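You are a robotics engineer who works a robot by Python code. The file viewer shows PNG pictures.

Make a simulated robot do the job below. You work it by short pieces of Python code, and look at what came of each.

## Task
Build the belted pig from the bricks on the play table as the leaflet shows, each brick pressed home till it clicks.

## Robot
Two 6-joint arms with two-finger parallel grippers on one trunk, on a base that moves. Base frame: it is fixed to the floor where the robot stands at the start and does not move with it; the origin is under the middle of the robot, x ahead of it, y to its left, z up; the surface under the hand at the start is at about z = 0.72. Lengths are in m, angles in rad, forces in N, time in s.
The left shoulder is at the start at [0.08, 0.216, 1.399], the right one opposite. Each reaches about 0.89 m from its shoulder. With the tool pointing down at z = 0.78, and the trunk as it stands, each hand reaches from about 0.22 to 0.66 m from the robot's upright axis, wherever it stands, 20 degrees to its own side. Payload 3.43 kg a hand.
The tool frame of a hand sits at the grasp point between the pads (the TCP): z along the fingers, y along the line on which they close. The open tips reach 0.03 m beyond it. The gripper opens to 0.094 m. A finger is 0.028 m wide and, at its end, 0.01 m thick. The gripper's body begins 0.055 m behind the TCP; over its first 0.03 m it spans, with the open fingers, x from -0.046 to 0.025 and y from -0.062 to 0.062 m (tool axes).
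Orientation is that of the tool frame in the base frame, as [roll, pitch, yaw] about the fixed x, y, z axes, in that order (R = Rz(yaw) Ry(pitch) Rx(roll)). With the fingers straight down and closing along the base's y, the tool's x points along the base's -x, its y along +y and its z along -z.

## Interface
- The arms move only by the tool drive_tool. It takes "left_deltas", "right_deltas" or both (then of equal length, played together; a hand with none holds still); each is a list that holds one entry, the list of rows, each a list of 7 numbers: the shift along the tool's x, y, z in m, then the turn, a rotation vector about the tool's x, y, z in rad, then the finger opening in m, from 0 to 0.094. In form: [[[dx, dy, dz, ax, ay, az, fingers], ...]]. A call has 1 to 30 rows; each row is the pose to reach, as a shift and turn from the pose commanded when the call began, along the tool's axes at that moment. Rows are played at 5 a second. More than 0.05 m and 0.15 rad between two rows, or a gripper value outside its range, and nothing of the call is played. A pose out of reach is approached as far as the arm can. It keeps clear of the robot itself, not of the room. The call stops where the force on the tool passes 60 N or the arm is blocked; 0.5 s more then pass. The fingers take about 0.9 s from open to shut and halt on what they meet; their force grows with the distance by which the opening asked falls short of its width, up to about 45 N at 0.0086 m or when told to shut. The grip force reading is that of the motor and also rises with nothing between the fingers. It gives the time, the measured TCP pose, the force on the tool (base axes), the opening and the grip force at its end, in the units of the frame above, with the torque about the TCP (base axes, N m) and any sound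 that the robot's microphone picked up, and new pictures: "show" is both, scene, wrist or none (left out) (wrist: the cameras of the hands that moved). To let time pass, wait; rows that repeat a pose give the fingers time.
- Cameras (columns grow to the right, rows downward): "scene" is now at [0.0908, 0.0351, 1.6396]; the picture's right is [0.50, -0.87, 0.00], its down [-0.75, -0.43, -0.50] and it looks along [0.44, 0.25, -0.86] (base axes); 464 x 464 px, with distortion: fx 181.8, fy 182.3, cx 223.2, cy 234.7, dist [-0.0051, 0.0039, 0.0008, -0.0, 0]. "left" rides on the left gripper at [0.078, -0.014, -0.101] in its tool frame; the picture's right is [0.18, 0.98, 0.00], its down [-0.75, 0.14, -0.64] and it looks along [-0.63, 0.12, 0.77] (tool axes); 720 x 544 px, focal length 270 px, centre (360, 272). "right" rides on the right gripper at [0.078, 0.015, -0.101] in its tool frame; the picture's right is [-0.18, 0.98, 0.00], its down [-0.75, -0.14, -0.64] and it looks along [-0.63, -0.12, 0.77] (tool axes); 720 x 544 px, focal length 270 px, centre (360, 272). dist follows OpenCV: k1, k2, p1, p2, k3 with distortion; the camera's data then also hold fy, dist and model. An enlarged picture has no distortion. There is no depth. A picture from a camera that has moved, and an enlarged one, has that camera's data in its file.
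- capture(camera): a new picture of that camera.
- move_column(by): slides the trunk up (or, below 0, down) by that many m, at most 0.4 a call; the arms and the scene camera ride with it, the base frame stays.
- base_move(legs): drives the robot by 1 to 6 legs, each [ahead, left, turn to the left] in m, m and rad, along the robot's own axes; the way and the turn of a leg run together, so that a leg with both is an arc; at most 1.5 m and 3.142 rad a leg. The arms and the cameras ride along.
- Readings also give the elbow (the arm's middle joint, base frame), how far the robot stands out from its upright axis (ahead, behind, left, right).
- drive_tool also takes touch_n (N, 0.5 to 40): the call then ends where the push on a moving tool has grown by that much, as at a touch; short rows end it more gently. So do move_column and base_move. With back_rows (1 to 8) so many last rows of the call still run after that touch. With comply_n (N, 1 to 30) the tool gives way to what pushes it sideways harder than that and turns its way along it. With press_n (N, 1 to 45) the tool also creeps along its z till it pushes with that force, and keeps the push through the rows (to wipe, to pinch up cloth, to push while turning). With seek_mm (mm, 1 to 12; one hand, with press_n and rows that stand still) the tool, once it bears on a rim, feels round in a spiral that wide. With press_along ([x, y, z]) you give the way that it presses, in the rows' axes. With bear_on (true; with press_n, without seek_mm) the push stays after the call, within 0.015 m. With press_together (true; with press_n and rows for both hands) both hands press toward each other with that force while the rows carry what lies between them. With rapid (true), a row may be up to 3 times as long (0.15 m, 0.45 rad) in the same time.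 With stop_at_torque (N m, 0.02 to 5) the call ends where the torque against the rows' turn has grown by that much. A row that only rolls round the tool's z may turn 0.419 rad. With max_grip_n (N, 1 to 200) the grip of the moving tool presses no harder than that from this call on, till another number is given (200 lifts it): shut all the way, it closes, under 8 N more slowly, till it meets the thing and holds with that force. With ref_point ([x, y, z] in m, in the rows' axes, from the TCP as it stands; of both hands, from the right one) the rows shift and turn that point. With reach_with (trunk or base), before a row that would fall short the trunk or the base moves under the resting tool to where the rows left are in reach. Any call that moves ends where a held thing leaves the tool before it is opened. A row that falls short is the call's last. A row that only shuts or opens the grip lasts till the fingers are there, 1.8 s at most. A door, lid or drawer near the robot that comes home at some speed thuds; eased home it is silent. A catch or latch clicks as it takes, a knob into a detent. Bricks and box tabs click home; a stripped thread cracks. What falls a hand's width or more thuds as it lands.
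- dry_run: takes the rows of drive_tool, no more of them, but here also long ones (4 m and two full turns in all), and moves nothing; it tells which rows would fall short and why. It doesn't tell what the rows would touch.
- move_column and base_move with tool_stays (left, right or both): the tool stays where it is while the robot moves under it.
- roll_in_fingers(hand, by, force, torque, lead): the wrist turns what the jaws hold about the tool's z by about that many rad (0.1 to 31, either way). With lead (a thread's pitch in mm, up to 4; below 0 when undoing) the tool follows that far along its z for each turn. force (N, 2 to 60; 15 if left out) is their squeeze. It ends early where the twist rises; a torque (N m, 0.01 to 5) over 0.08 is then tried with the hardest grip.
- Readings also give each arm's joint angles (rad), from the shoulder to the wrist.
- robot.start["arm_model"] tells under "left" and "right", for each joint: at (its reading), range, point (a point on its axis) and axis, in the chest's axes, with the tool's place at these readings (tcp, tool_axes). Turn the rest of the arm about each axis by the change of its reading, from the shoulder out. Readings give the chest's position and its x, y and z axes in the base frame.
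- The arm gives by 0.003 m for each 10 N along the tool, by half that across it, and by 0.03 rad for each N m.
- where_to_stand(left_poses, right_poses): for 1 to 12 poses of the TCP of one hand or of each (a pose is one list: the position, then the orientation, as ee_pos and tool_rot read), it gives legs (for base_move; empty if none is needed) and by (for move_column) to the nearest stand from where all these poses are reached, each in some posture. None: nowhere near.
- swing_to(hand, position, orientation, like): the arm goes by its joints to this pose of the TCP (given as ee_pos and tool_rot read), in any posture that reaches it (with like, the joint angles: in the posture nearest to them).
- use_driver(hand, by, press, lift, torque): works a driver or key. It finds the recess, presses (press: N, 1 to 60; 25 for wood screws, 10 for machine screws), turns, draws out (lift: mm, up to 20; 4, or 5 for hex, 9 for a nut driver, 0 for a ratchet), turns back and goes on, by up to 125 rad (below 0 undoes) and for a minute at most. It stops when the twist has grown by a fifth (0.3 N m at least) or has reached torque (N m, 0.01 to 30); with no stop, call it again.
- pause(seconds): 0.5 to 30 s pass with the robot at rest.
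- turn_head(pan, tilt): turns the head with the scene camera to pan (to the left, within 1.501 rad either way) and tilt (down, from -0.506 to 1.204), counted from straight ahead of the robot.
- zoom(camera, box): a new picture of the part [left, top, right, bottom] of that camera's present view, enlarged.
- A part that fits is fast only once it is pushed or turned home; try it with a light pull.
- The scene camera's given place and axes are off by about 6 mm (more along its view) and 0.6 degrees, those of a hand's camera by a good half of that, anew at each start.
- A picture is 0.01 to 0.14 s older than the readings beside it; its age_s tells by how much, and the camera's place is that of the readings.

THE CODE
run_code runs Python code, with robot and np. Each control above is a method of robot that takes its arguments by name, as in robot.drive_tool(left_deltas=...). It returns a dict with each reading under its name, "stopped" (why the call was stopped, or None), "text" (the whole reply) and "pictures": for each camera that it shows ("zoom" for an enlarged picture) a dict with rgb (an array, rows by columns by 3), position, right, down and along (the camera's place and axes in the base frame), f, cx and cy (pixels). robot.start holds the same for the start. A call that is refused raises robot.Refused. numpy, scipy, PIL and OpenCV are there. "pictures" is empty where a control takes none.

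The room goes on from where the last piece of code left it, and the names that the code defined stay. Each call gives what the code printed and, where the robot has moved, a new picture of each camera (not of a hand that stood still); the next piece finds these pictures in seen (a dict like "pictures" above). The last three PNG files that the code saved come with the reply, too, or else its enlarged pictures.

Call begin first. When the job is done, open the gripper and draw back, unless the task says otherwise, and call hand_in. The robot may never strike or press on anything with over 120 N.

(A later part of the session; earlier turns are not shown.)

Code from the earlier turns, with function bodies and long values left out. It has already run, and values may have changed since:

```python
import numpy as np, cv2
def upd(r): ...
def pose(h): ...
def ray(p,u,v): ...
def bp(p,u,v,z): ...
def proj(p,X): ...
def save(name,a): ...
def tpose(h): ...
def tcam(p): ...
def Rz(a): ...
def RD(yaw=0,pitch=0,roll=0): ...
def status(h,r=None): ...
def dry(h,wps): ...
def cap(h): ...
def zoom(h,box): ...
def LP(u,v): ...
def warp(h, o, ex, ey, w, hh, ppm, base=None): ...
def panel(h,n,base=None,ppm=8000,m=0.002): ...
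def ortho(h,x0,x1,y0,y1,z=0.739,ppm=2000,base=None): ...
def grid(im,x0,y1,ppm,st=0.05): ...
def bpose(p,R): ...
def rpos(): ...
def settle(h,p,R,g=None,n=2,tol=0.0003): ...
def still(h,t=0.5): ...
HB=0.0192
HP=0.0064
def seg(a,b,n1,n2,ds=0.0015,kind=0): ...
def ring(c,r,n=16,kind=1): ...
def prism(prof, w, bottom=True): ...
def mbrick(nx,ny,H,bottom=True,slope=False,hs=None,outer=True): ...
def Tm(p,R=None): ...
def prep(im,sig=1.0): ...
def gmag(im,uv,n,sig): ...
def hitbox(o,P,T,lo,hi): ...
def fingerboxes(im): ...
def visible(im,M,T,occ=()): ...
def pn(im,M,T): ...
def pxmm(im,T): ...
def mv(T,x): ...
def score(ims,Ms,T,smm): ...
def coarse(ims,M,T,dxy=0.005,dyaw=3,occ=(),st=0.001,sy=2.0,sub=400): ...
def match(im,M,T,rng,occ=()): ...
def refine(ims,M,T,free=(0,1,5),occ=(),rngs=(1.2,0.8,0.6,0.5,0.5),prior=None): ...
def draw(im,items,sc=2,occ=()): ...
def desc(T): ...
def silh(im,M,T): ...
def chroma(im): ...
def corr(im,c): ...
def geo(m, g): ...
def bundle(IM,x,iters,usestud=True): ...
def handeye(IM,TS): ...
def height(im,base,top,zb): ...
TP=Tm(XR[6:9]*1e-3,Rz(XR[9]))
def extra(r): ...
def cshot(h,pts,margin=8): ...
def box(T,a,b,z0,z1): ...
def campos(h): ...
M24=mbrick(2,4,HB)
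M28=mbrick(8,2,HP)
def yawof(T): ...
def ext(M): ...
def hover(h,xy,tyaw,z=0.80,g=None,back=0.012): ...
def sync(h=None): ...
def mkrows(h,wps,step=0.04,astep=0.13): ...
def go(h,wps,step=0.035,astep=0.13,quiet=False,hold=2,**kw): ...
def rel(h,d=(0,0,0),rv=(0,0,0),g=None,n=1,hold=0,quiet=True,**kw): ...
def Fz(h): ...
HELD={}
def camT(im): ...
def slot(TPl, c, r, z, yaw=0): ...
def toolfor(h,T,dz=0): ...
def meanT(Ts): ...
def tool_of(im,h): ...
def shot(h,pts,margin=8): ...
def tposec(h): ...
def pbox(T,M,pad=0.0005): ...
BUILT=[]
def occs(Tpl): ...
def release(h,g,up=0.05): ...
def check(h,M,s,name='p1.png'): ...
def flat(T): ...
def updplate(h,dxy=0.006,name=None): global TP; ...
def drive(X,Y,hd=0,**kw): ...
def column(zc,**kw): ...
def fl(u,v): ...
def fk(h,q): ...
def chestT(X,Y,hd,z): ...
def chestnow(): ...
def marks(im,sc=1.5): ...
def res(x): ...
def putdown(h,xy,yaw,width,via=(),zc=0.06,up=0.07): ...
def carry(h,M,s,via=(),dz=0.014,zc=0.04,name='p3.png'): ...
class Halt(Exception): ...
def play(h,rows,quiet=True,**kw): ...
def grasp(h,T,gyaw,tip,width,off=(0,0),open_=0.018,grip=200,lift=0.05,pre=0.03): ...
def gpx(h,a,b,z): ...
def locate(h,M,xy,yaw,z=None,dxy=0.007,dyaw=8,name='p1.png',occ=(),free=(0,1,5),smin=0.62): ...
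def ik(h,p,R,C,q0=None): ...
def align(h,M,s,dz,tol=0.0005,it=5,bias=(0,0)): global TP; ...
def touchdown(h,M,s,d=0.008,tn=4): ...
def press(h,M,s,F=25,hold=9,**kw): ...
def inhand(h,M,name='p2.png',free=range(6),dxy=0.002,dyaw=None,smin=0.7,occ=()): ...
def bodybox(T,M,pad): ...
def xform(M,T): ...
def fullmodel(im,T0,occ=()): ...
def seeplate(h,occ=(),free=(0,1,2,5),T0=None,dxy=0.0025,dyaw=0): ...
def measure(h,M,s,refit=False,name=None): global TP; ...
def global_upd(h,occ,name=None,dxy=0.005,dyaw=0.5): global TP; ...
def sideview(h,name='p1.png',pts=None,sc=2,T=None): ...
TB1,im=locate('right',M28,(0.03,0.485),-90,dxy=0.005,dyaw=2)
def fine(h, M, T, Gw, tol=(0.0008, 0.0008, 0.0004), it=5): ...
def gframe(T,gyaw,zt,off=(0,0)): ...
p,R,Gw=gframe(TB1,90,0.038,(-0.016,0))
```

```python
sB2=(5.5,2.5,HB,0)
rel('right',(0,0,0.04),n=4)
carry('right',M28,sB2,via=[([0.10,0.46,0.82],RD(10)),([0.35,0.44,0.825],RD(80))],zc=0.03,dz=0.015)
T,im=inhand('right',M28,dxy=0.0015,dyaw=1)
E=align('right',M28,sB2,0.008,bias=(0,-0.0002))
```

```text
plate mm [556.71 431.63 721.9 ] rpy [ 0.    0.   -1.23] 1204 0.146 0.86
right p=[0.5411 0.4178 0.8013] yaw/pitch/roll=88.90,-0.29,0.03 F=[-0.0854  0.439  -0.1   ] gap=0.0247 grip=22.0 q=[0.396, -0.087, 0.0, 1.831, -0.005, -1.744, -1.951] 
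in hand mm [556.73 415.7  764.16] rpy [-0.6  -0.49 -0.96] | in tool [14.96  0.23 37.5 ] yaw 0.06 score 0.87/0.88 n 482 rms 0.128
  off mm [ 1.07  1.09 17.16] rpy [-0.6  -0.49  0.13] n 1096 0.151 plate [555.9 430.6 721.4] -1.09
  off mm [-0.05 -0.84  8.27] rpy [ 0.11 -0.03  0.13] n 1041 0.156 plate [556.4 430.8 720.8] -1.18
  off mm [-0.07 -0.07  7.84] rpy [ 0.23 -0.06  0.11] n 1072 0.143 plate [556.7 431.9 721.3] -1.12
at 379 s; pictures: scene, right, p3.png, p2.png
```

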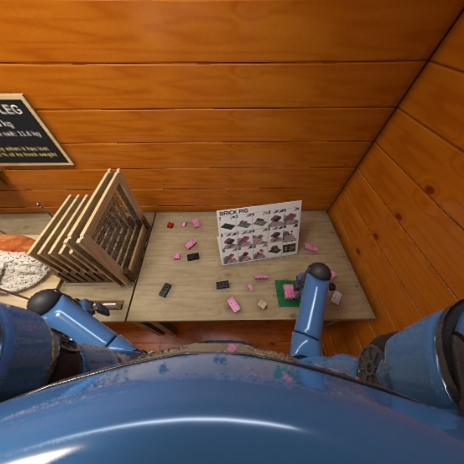

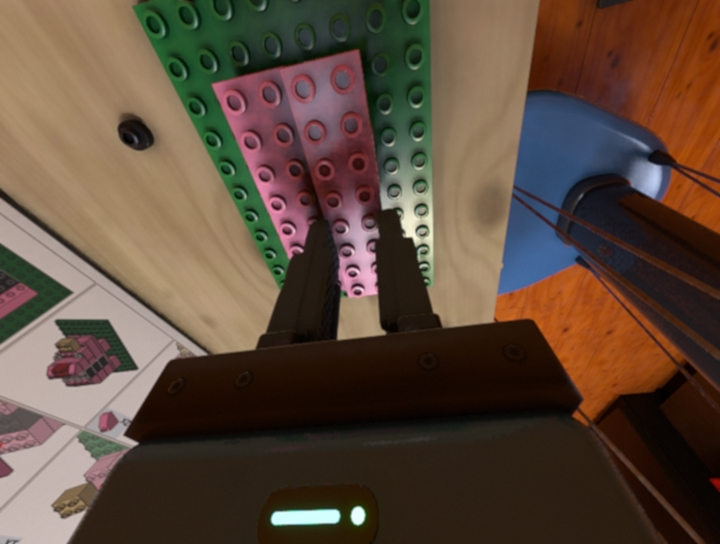

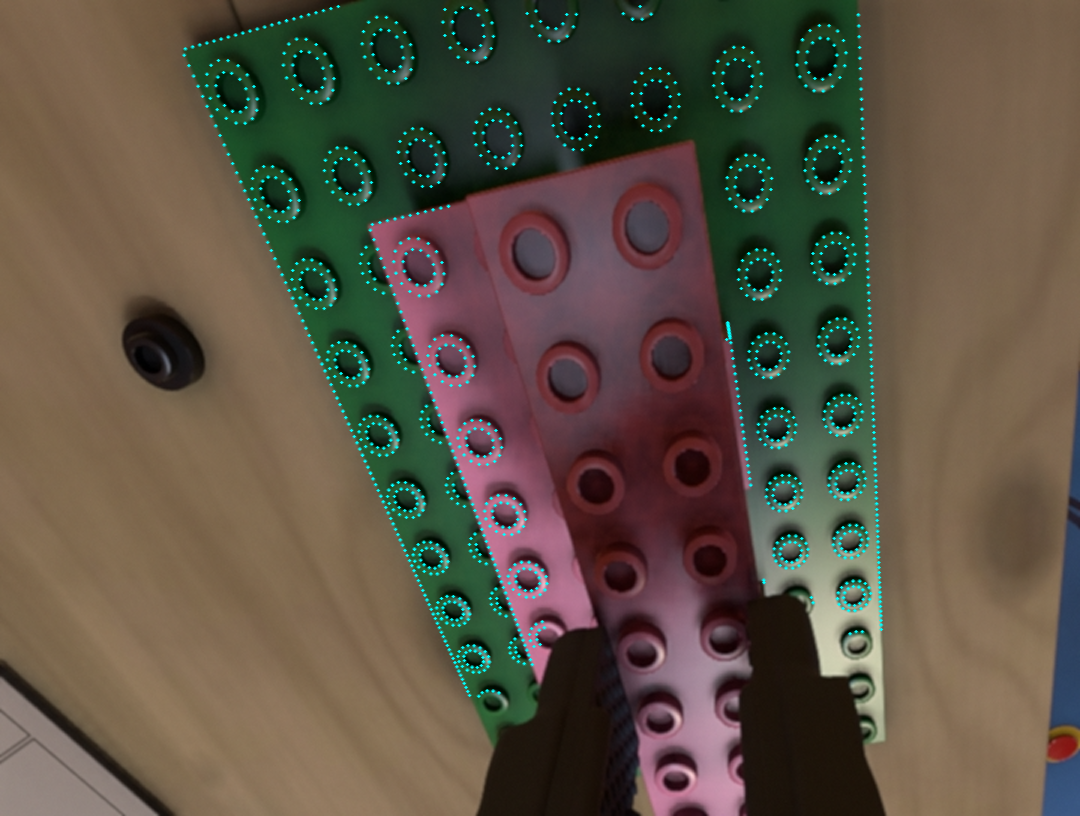

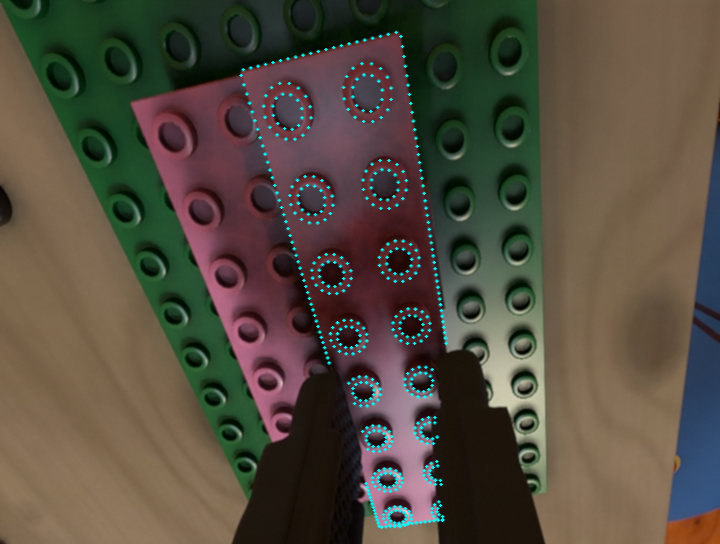

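```python
E=touchdown('right',M28,sB2,d=0.008,tn=3)
E,T,Tb,inf=measure('right',M28,sB2,refit=True,name='p1.png');print(desc(E))
```

```text
right p=[0.5401 0.4162 0.7894] yaw/pitch/roll=88.96,0.06,-0.72 F=[ 0.1098 -0.7987  0.8   ] gap=0.0102 grip=0.0 q=[0.4, -0.101, 0.0, 1.805, 0.007, -1.695, -1.953] stopped in row 6 (right hand): the held thing left the tool; the commanded pose is now the measured one
touch mm [-1.84 -3.28  4.25] rpy [ 0.22 -0.14 -0.06]
in hand mm [556.46 416.22 750.79] rpy [ 2.47 -0.5  -1.17] | in tool [15.46 -0.96 37.78] yaw 0.16 score 0.50/0.48 n 139 rms 0.140
Traceback (most recent call last):
  File "code70", line 3, in <module>
    E,T,Tb,inf=measure('right',M28,sB2,refit=True,name='p1.png');print(desc(E))
               ~~~~~~~^^^^^^^^^^^^^^^^^^^^^^^^^^^^^^^^^^^^^^^^^^
  File "code62", line 29, in measure
    if refit: inhand(h,M,name=None,dxy=0.001,dyaw=0)
              ~~~~~~^^^^^^^^^^^^^^^^^^^^^^^^^^^^^^^^
  File "code61", line 13, in inhand
    if s2<smin: raise Halt('poor in-hand fit')
                ^^^^^^^^^^^^^^^^^^^^^^^^^^^^^^
Halt: poor in-hand fit
at 380 s; pictures: scene, right, 683_zoom.png, 686_zoom.png
```

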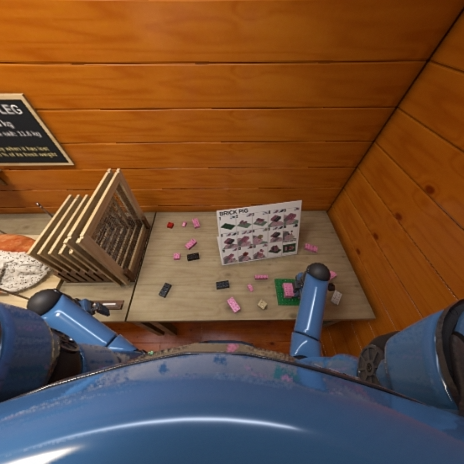

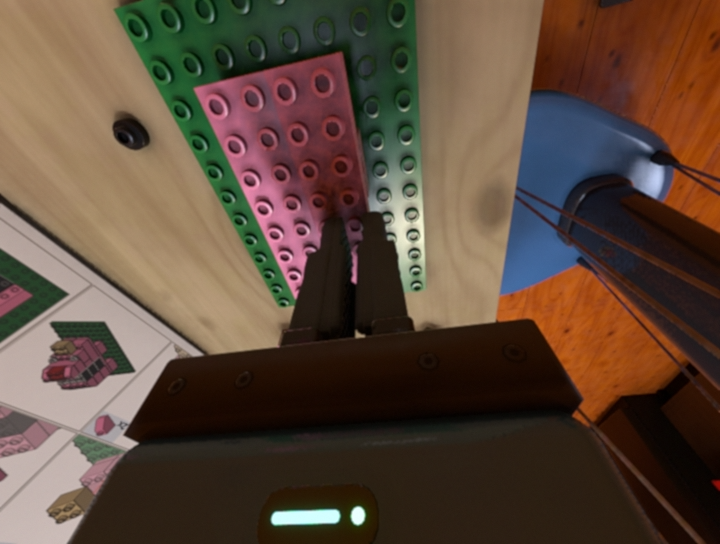

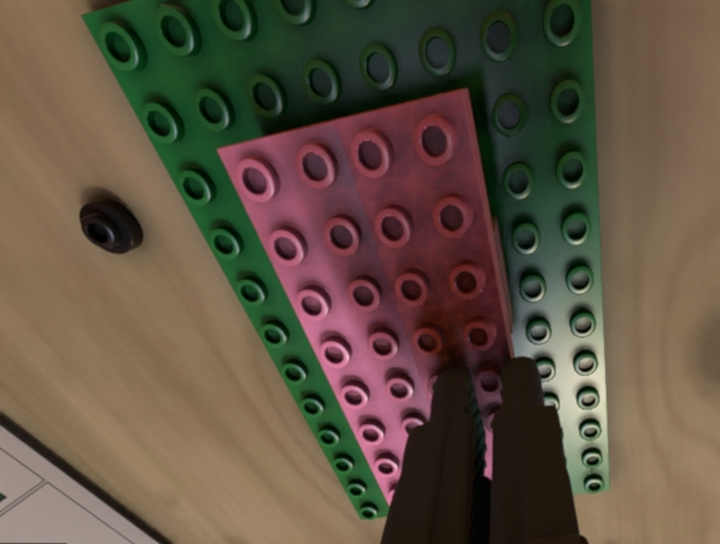

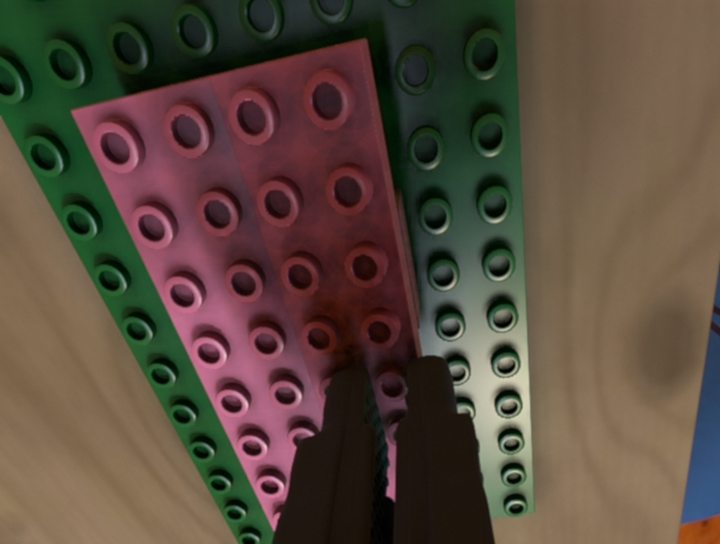

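```python
rel('right',g=0.015,hold=1,quiet=False)
rel('right',(0,0,0.012),n=4,hold=1,quiet=False)
rel('right',(0,0,0.008),g=0.07,n=2,hold=4,quiet=False)
def check(h,M,s,name='p1.png',dz=0.002,dxy=0.002,dyaw=1):
    Ts=slot(TP,*s); oc=[(Ts,)+pbox(Ts,M,0.002)[1:2]+([ext(M)[0]+.002,ext(M)[1]+.002,ext(M)[2]+0.005],)] if all(q!=s for _,_,q in BUILT) else []
    T,im,inf=seeplate(h,oc,dxy=0.004); globals()['TP']=flat(T)
    Ts=slot(T,*s); a,b,c=ext(M); im2=cshot(h,box(Ts,a+.003,b+.003,0,c+.004),margin=4)
    occ=[bodybox(slot(T,*q),m,-0.0001) for _,m,q in BUILT if q!=s]; best=None
    for z in (0,0.002,0.004):
        U,sc_=coarse([im2],M,mv(Ts,[0,0,z,0,0,0]),dxy=dxy,dyaw=dyaw,sy=1,st=0.0005,occ=occ,sub=150)
        U,i2=refine([im2],M,U,free=range(6),occ=occ,rngs=(1.2,1,.8,.6,.5,.5)); sc_=score([im2],[M[visible(im2,M,U,occ)]],U,0.4)
        if best is None or sc_>best[0]: best=(sc_,U,i2)
    E=np.linalg.inv(Ts)@best[1]; print('CHECK',desc(E),'score %.2f n %d'%(best[0],best[2]['n']),'| plate',desc(T))
    if name: save(name,draw(im2,[(M,best[1])],sc=1.3,occ=occ))
    return E,T
E,T=check('right',M28,sB2)
```

```text
right p=[0.5401 0.4162 0.7894] yaw/pitch/roll=88.96,0.06,-0.72 F=[ 0.1647 -0.378  -0.1   ] gap=0.0147 grip=0.1 q=[0.4, -0.101, 0.0, 1.805, 0.007, -1.693, -1.953] 
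right p=[0.5396 0.4163 0.8022] yaw/pitch/roll=88.96,0.06,-0.72 F=[ 0.2074 -0.5975 -0.1   ] gap=0.0148 grip=0.0 q=[0.398, -0.099, 0.0, 1.841, 0.007, -1.733, -1.951] 
right p=[0.5402 0.4176 0.8084] yaw/pitch/roll=88.96,0.06,-0.72 F=[-0.0793 -0.061  -0.2   ] gap=0.0701 grip=0.1 q=[0.4, -0.094, 0.0, 1.861, 0.007, -1.758, -1.953] 
CHECK mm [0.39 1.13 4.88] rpy [-1.08 -2.44 -0.13] score 0.80 n 464 | plate mm [555.86 437.79 721.09] rpy [ 0.    0.   -1.25]
at 384 s; pictures: scene, right, p1.png
```

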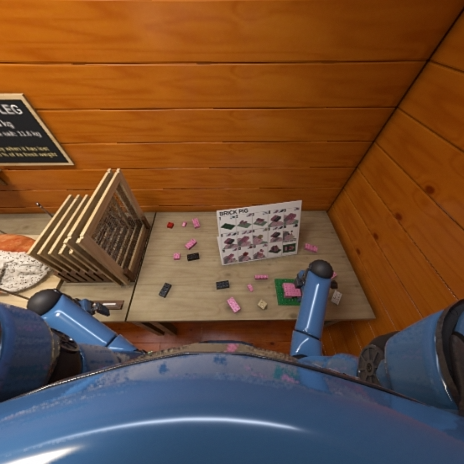

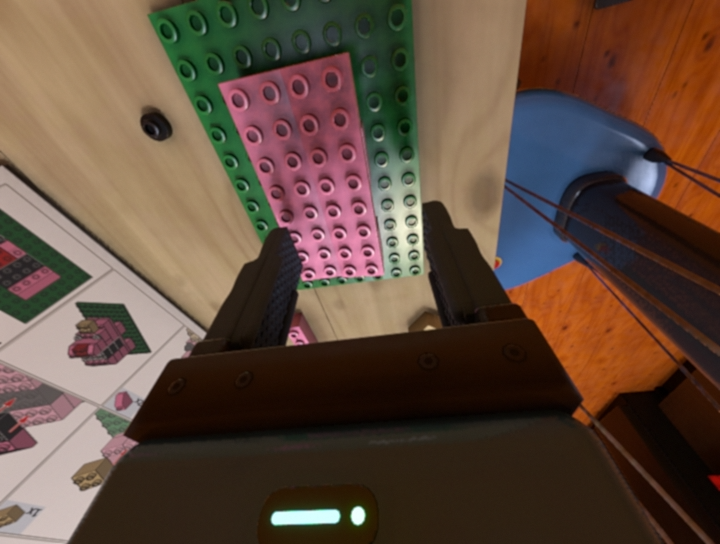

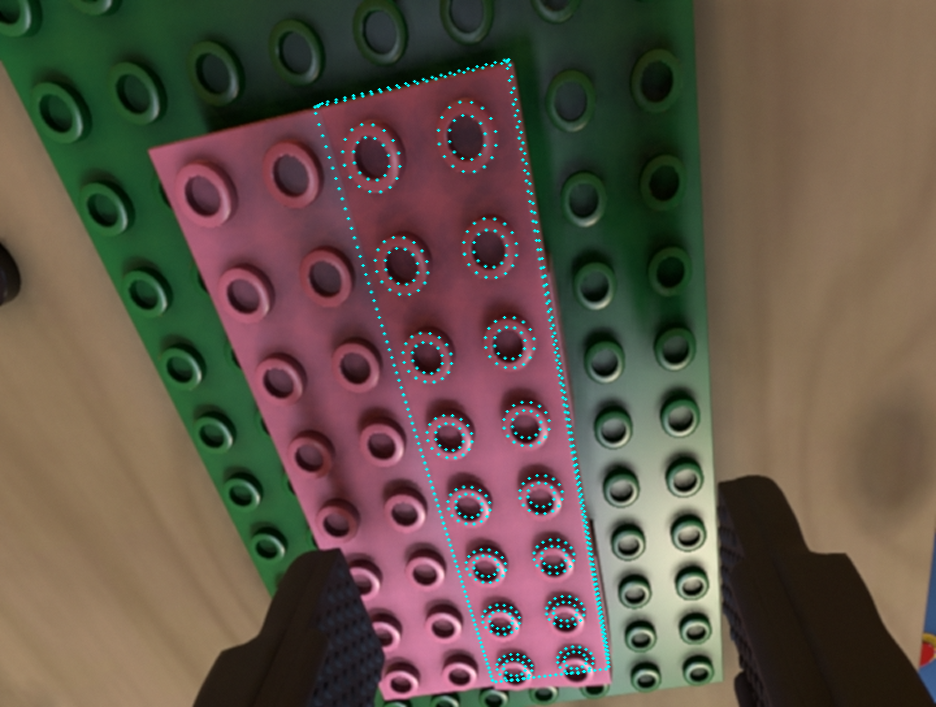

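```python
oc=[(slot(TP,*sB2),[-.067,-.02,0],[.067,.019,.017])]
T=global_upd('right',oc,name='p1.png',dxy=0.006)
E,T=check('right',M28,sB2,name='p2.png')
go('right',[([0.555,0.42,0.83],RD(40,0),0.094),([0.54,0.42,0.82],RD(10,22))])
im=sideview('right','p3.png')
```

```text
plate mm [555.67 438.08 723.78] rpy [ 0.    0.   -1.19] 1416 0.149 0.88
CHECK mm [ 0.19 -0.19  4.41] rpy [-7.16 -0.08 -0.03] score 0.83 n 680 | plate mm [555.67 438.06 723.78] rpy [ 0.    0.   -1.18]
right p=[0.5404 0.4211 0.8221] yaw/pitch/roll=9.83,22.23,0.32 F=[-0.6585 -0.1281  0.2   ] gap=0.0937 grip=0.1 q=[0.552, -0.253, 0.0, 1.998, 0.258, -1.456, -0.717]
at 387 s; pictures: scene, right, p1.png, p2.png, p3.png
```

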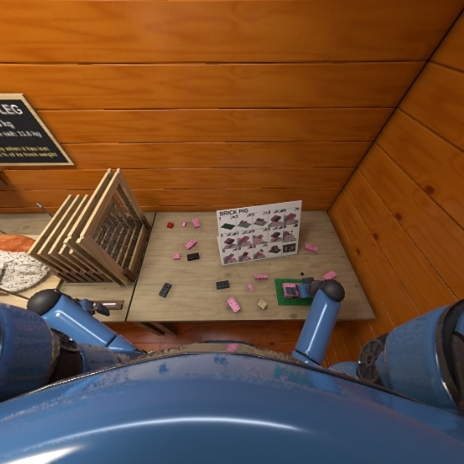

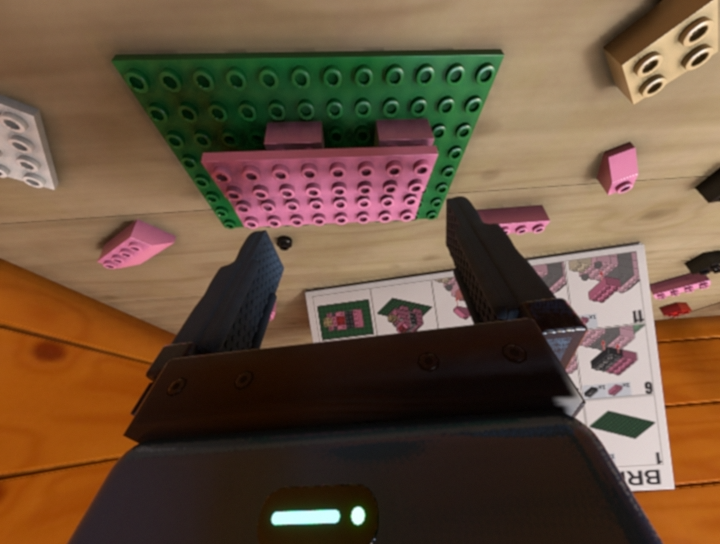

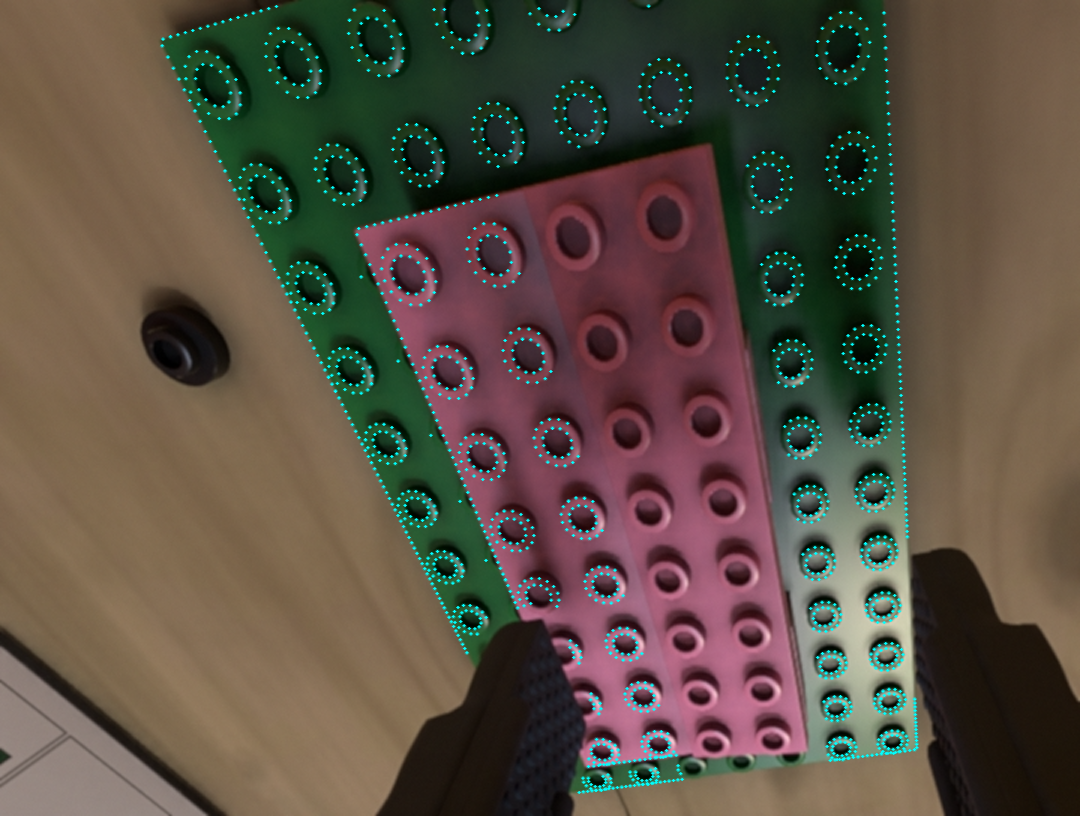

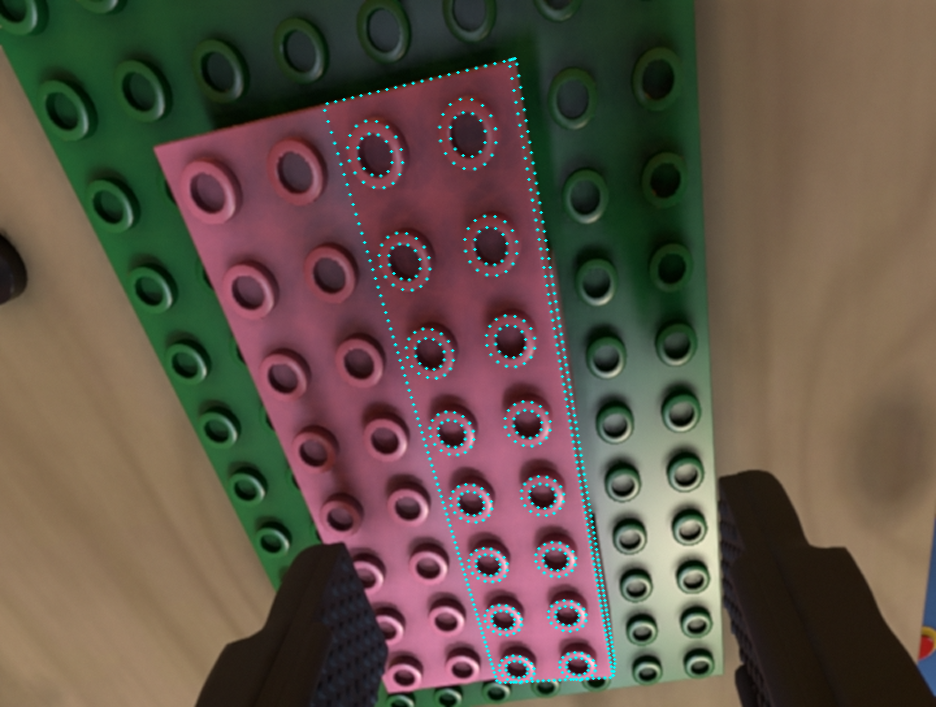

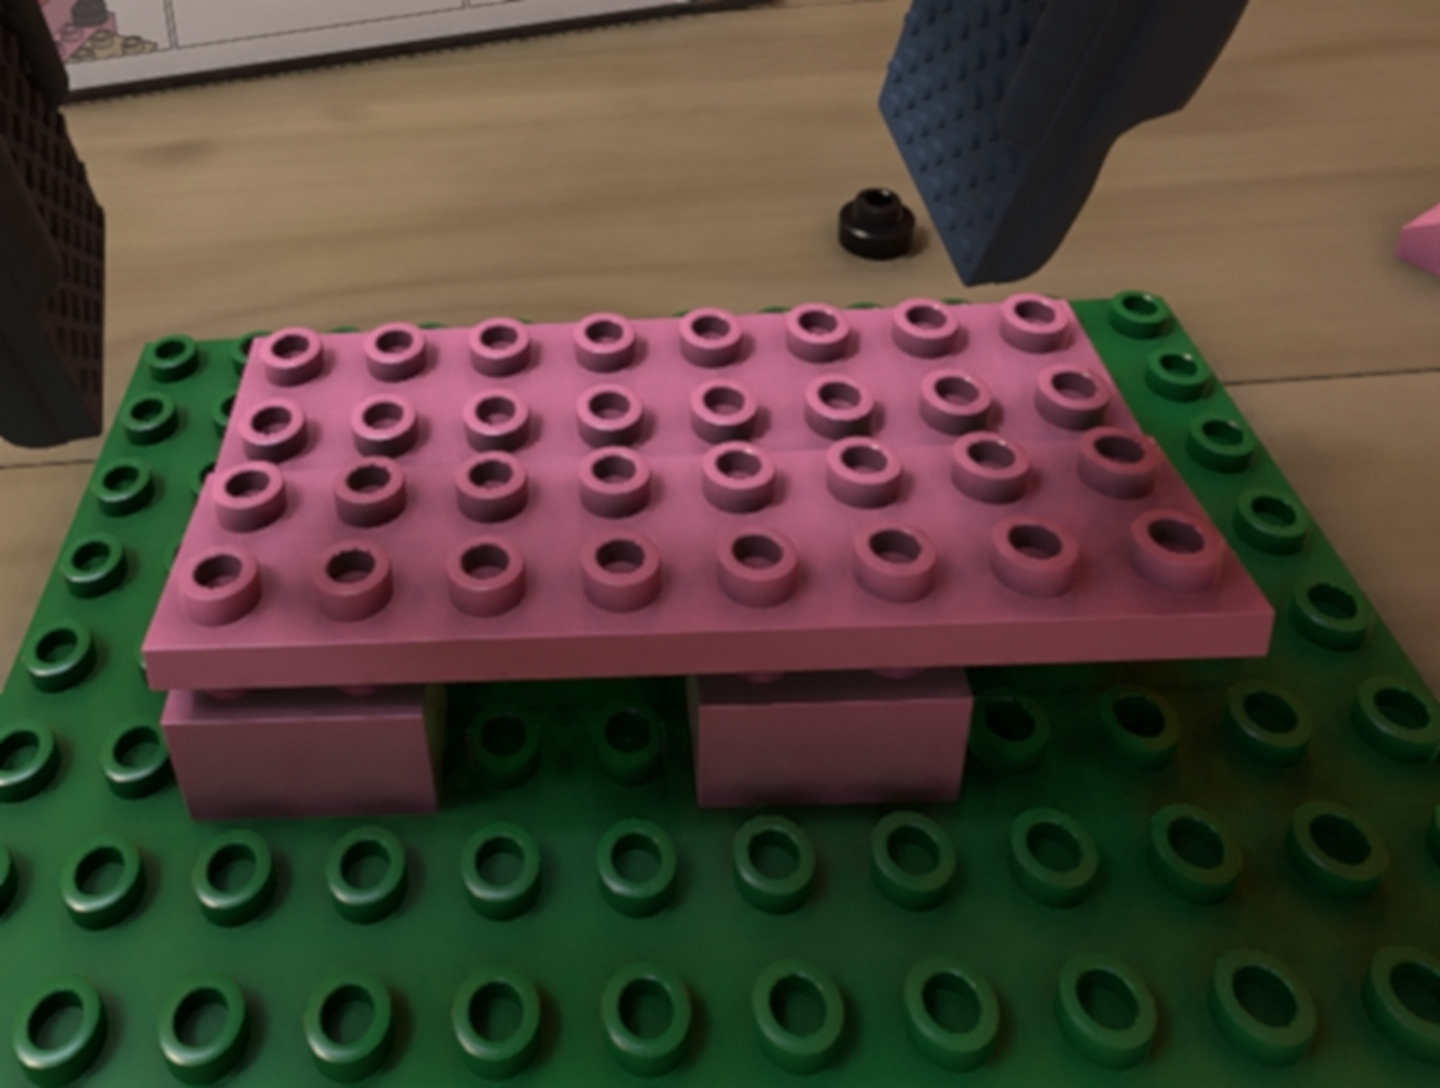

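```python
def poke(h,c,r,ztop,tyaw=90,g=0.006,F=(6,),dz=0.012,hold=8):
    Ts=slot(TP,c,r,ztop);p=Ts[:3,3]+[0,0,0.030];R=RD(yawof(Ts)+tyaw)
    go(h,[(p+[0,0,dz+0.02],R,g)],quiet=True,hold=4); go(h,[(p+[0,0,dz],R,g)],quiet=True,step=0.01)
    r=go(h,[(p-[0,0,0.002],R)],step=0.001,touch_n=3,hold=0)
    for f in F:
        r=rel(h,hold=hold,press_n=f,quiet=False); print('   tip over target top: %.1f mm'%((tposec(h)[0][2]-p[2])*1e3))
    return r
go('right',[([0.545,0.42,0.84],RD(40,0))],quiet=True)
r=poke('right',4.5,2.4,HB+HP+0.0044,F=(6,))
save('p1.png',zoom('right',[150,0,500,300])['rgb'])
```

```text
right p=[0.539  0.4209 0.7883] yaw/pitch/roll=88.79,-0.11,-0.15 F=[ 0.3537 -1.1157  1.5   ] gap=0.0058 grip=0.1 q=[0.389, -0.086, 0.0, 1.789, 0.0, -1.7, -1.939] stopped in row 14 (right hand): the force on the tool changed by as much as was asked; the commanded pose now lies on the row's line, as far along as the tool got
right p=[0.539  0.4208 0.7879] yaw/pitch/roll=88.79,-0.11,-0.15 F=[ 0.8476 -0.6096  6.2   ] gap=0.0059 grip=0.0 q=[0.389, -0.084, 0.0, 1.787, 0.0, -1.698, -1.939] 
   tip over target top: 1.7 mm
at 397 s; pictures: scene, right, p1.png
```

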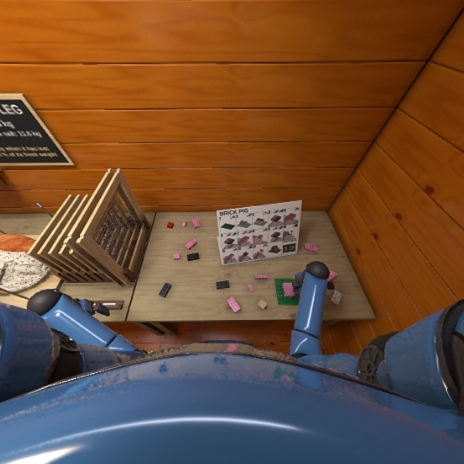

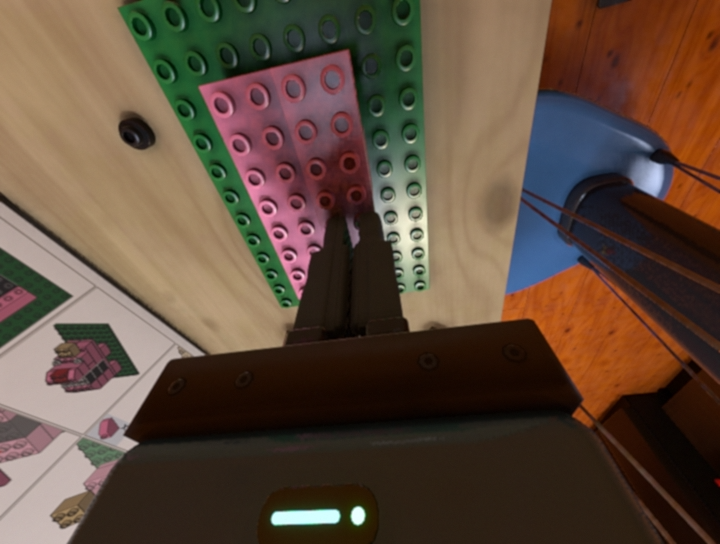

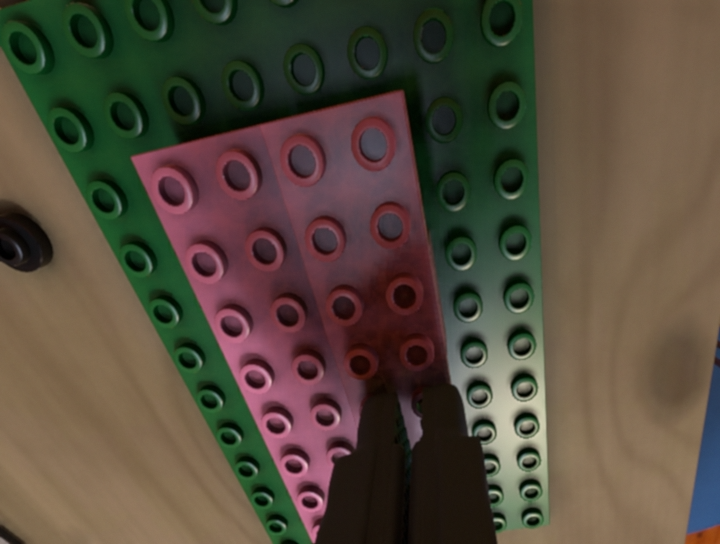

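```python
r=rel('right',hold=10,press_n=25,quiet=False); print(tposec('right')[0])
def unpress(h,up=0.03,g=None):
    rel(h,(0,0,0.012),n=4,hold=0); rel(h,(0,0,up-0.004),n=2,hold=4,g=g)
unpress('right',g=0.07)
E,T=check('right',M28,sB2,name='p2.png')
```

```text
right p=[0.5398 0.4207 0.786 ] yaw/pitch/roll=88.79,0.00,-0.26 F=[ 0.7077 -3.8716 25.2   ] gap=0.0062 grip=1.2 q=[0.391, -0.079, 0.0, 1.768, 0.002, -1.688, -1.941] heard: click
[0.5389 0.4189 0.7865]
CHECK mm [ 0.14 -0.12  0.35] rpy [-0.56  0.16 -0.03] score 0.92 n 654 | plate mm [554.61 439.31 721.58] rpy [ 0.    0.   -1.42]
at 402 s; pictures: scene, right, p2.png
```

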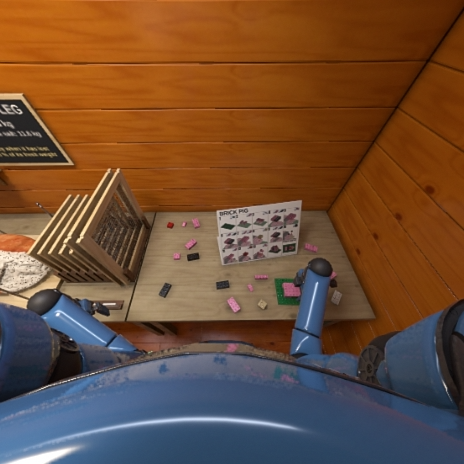

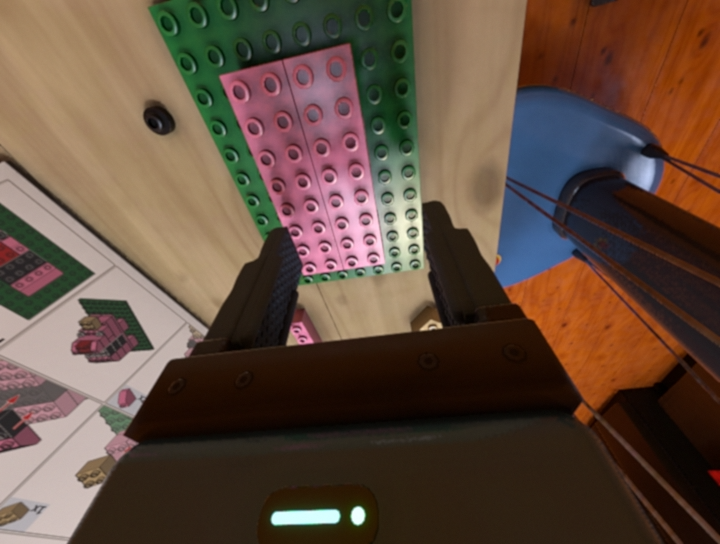

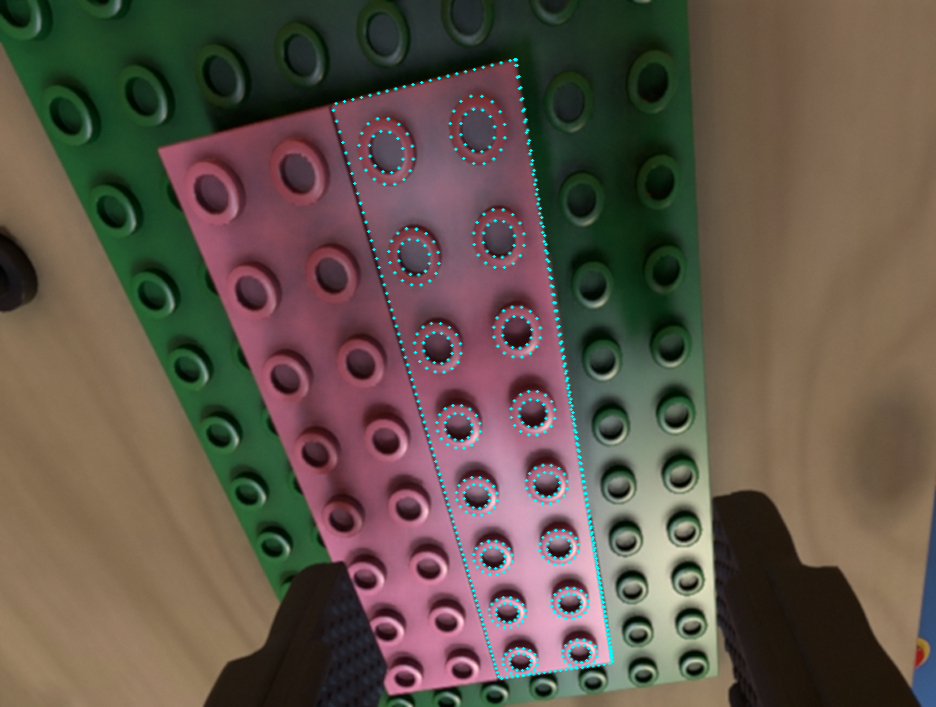

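```python
BUILT.append(('plate2',M28,sB2))
def fetch(h,M,xy,yaw,gyaw,tip,width,off=(0,0),via=(),dxy=0.008,dyaw=6,zh=0.805,lift=0.05,**kw):
    f=Rz(yaw+gyaw)@np.array([0,1,0])
    go(h,[*via,([xy[0]+0.012*f[0],xy[1]+0.012*f[1],zh],RD(yaw+gyaw),0.094)],quiet=True)
    T,im=locate(h,M,xy,yaw,dxy=dxy,dyaw=dyaw)
    grasp(h,T,gyaw,tip,width,off=off,lift=lift,**kw); inhand(h,M); return T
def seat(h,name,M,s,F=25,dz=0.0075,bias=(0,0),d=0.009):
    align(h,M,s,dz,bias=bias)
    E=touchdown(h,M,s,d=d)
    if E[2,3]>0.006: raise Halt('touched too high')
    if np.abs(E[:2,3]).max()<0.0005 and E[2,3]<0.0042: E,ck=press(h,M,s,F)
    else: E,ck=press(h,M,s,F,hold=5,seek_mm=2.5)
    if not ck or E[2,3]>0.0012: raise Halt('no click or not down')
    return E
def finish(h,name,M,s,g,up=0.04):
    release(h,g,up=up); BUILT.append((name,M,s))
    global_upd(h,[],name=None,dxy=0.005)
    return check(h,M,s,name='p3.png',dxy=0.001,dyaw=0)
Z1=HB+HP; Z2=Z1+HB; Z3=Z2+HB; Z4=Z3+HB
fetch('right',M24,(0.248,0.372),31,90,0.005,0.064,via=[([0.45,0.42,0.83],None)])
s4a=(2.5,3.5,Z1,0)
carry('right',M24,s4a,via=[([0.30,0.40,0.84],None)],zc=0.03)
```

```text
located mm [248.95 372.85 722.34] rpy [ 0.    0.   35.17] score 0.91/0.93 n 382 rms 0.104
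right p=[0.2514 0.3728 0.7562] yaw/pitch/roll=125.40,0.06,0.03 F=[ 0.4451 -0.4146  0.    ] gap=0.0621 grip=45.4 q=[-0.574, -0.145, 0.0, 1.744, 0.002, -1.6, -1.613] 
right p=[0.2494 0.3722 0.8071] yaw/pitch/roll=125.40,0.06,0.03 F=[-0.1402  0.0183 -1.2   ] gap=0.0621 grip=44.7 q=[-0.578, -0.145, 0.0, 1.904, 0.002, -1.761, -1.609] 
in hand mm [249.58 371.95 773.67] rpy [-0.05  0.04 35.37] | in tool [-1.26 -0.   34.57] yaw -0.12 score 0.90/0.91 n 339 rms 0.087
plate mm [555.38 441.14 722.11] rpy [ 0.    0.   -1.31] 1570 0.145 0.88
right p=[0.5089 0.4426 0.8035] yaw/pitch/roll=88.56,-0.11,0.03 F=[ 0.5244 -0.3536  0.1   ] gap=0.0621 grip=44.8 q=[0.279, -0.054, 0.0, 1.799, 0.0, -1.745, -1.826]
at 414 s; pictures: scene, right, p1.png, p2.png, p3.png
```

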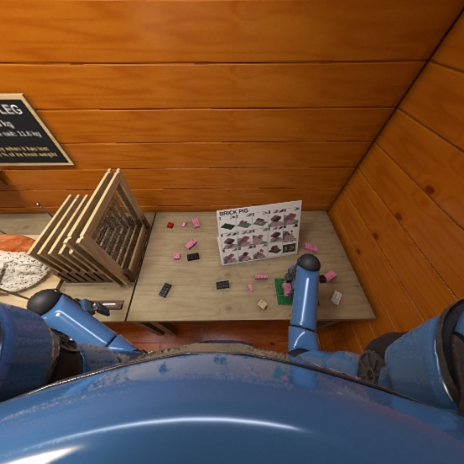

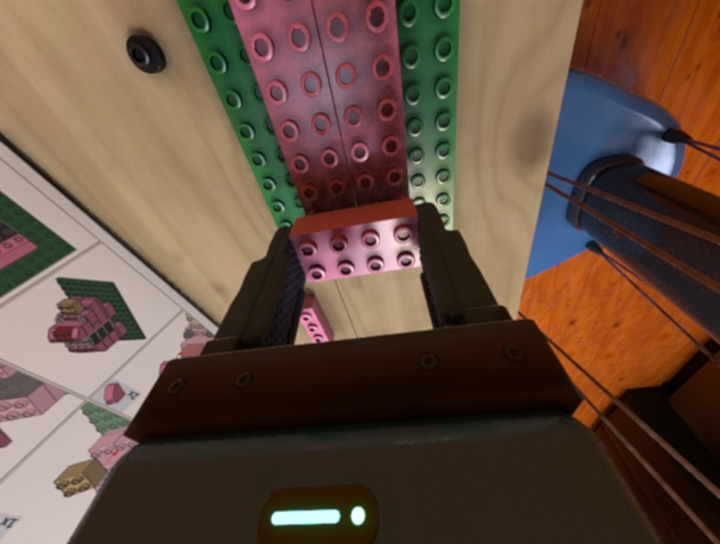

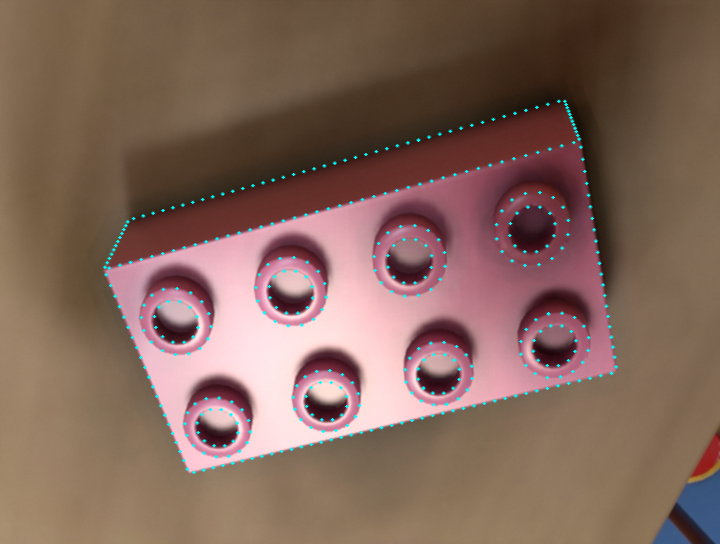

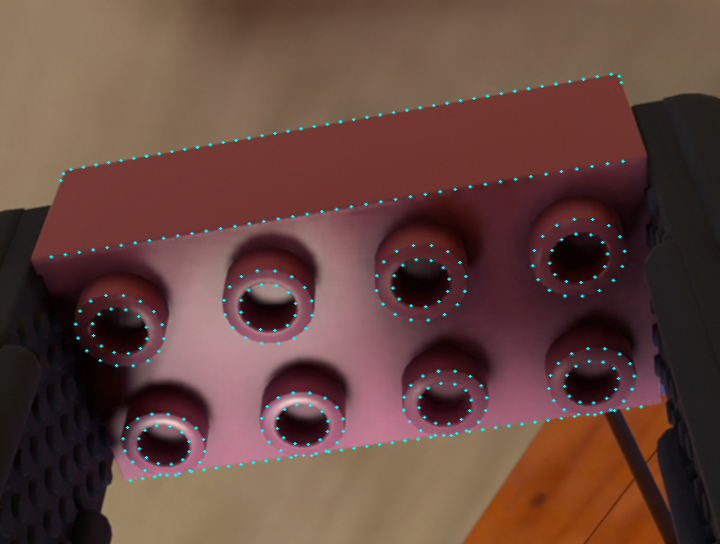

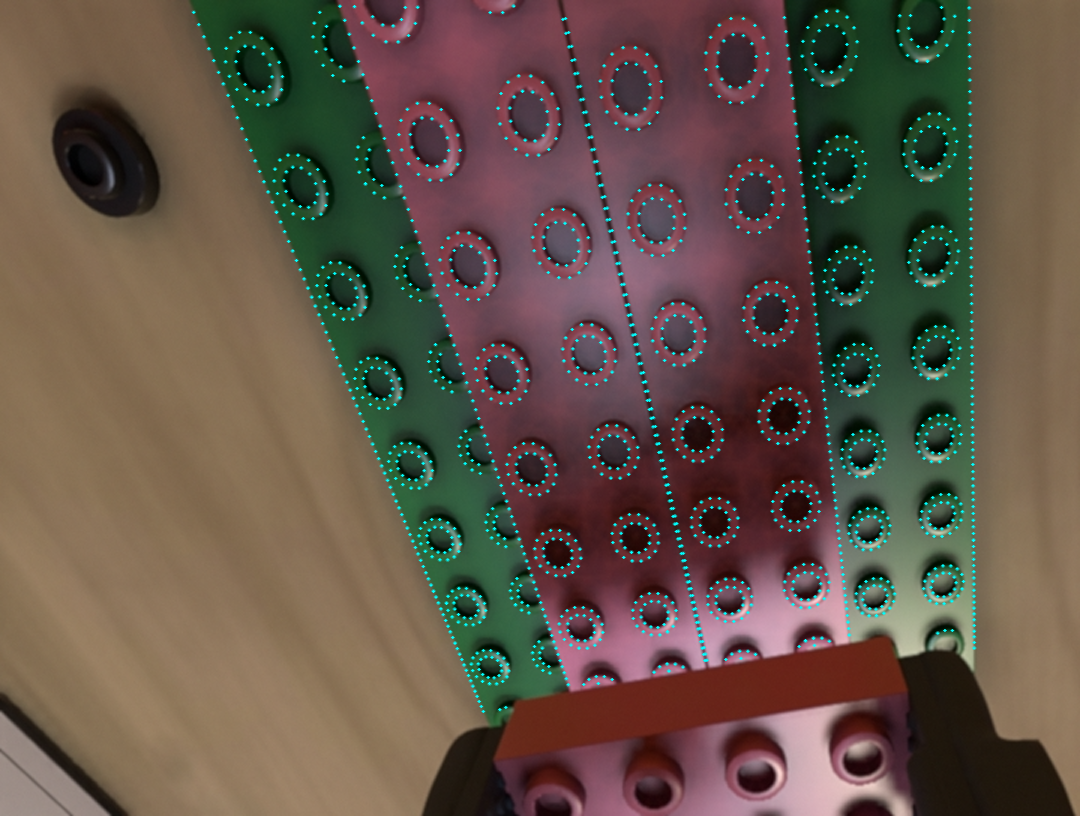

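```python
def ease(h):
    if Fz(h)>5: rel(h,hold=6,press_n=2,quiet=False)
def finish(h,name,M,s,g,up=0.04):
    ease(h); release(h,g,up=up); BUILT.append((name,M,s))
    global_upd(h,[],name=None,dxy=0.004)
    return check(h,M,s,name='p3.png',dxy=0.001,dyaw=0)
E=seat('right','4a',M24,s4a)
E,T=finish('right','4a',M24,s4a,0.08)
```

```text
off mm [ 0.18  0.72 14.84] rpy [ 0.03 -0.18  0.01] n 1302 0.140 plate [556.1 439.8 721.5] -1.27
  off mm [0.46 1.71 7.48] rpy [ 0.03 -0.16 -0.  ] n 1274 0.144 plate [555.9 439.8 722.1] -1.38
  off mm [-0.03 -0.84  8.39] rpy [-0.04 -0.1  -0.  ] n 1254 0.146 plate [554.7 439.2 721.6] -1.44
  off mm [-0.06 -0.45  6.87] rpy [-0.02 -0.16  0.  ] n 1257 0.149 plate [555.7 440.  722.2] -1.37
right p=[0.5086 0.4399 0.7928] yaw/pitch/roll=88.56,-0.11,-0.09 F=[-0.2622  0.1768  0.4   ] gap=0.0621 grip=44.9 q=[0.281, -0.061, 0.0, 1.773, 0.0, -1.71, -1.827] stopped in row 8 (right hand): the force on the tool changed by as much as was asked; the commanded pose now lies on the row's line, as far along as the tool got
touch mm [-0.09 -1.09  4.05] rpy [ 0.04 -0.08  0.  ]
right p=[0.5087 0.4433 0.7873] yaw/pitch/roll=88.79,0.11,0.38 F=[0.317  0.2439 2.    ] gap=0.0621 grip=45.4 q=[0.278, -0.052, 0.0, 1.754, 0.0, -1.707, -1.827] the right tool went since the first touch: [0.0011, 0.0019, -0.004] | heard: click | stopped in row 6 (right hand): it sank and bears again, or is held from two sides; the commanded pose is now the measured one
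in hand mm [507.59 442.37 753.71] rpy [-0.11 -0.26 -1.26] | in tool [-1.1  -0.04 34.47] yaw 0.05 score 0.93/0.93 n 344 rms 0.089
pressed mm [-0.11  0.14  0.1 ] rpy [-0.11 -0.26 -0.23]
right p=[0.5077 0.4413 0.7889] yaw/pitch/roll=88.79,0.11,0.38 F=[ 0.0975  0.2012 -0.5   ] gap=0.0801 grip=0.1 q=[0.279, -0.054, 0.0, 1.752, 0.0, -1.705, -1.829] 
right p=[0.5067 0.4408 0.828 ] yaw/pitch/roll=88.79,0.11,0.38 F=[0.2316 0.6829 0.2   ] gap=0.0801 grip=0.0 q=[0.276, -0.049, 0.0, 1.873, 0.0, -1.831, -1.826] 
plate mm [554.73 440.34 721.5 ] rpy [ 0.    0.   -1.01] 1886 0.138 0.89
CHECK mm [-0.2   0.09 -0.2 ] rpy [-0.06 -0.13 -0.2 ] score 0.94 n 404 | plate mm [554.71 440.35 721.47] rpy [ 0.    0.   -1.01]
at 433 s; pictures: scene, right, p3.png
```

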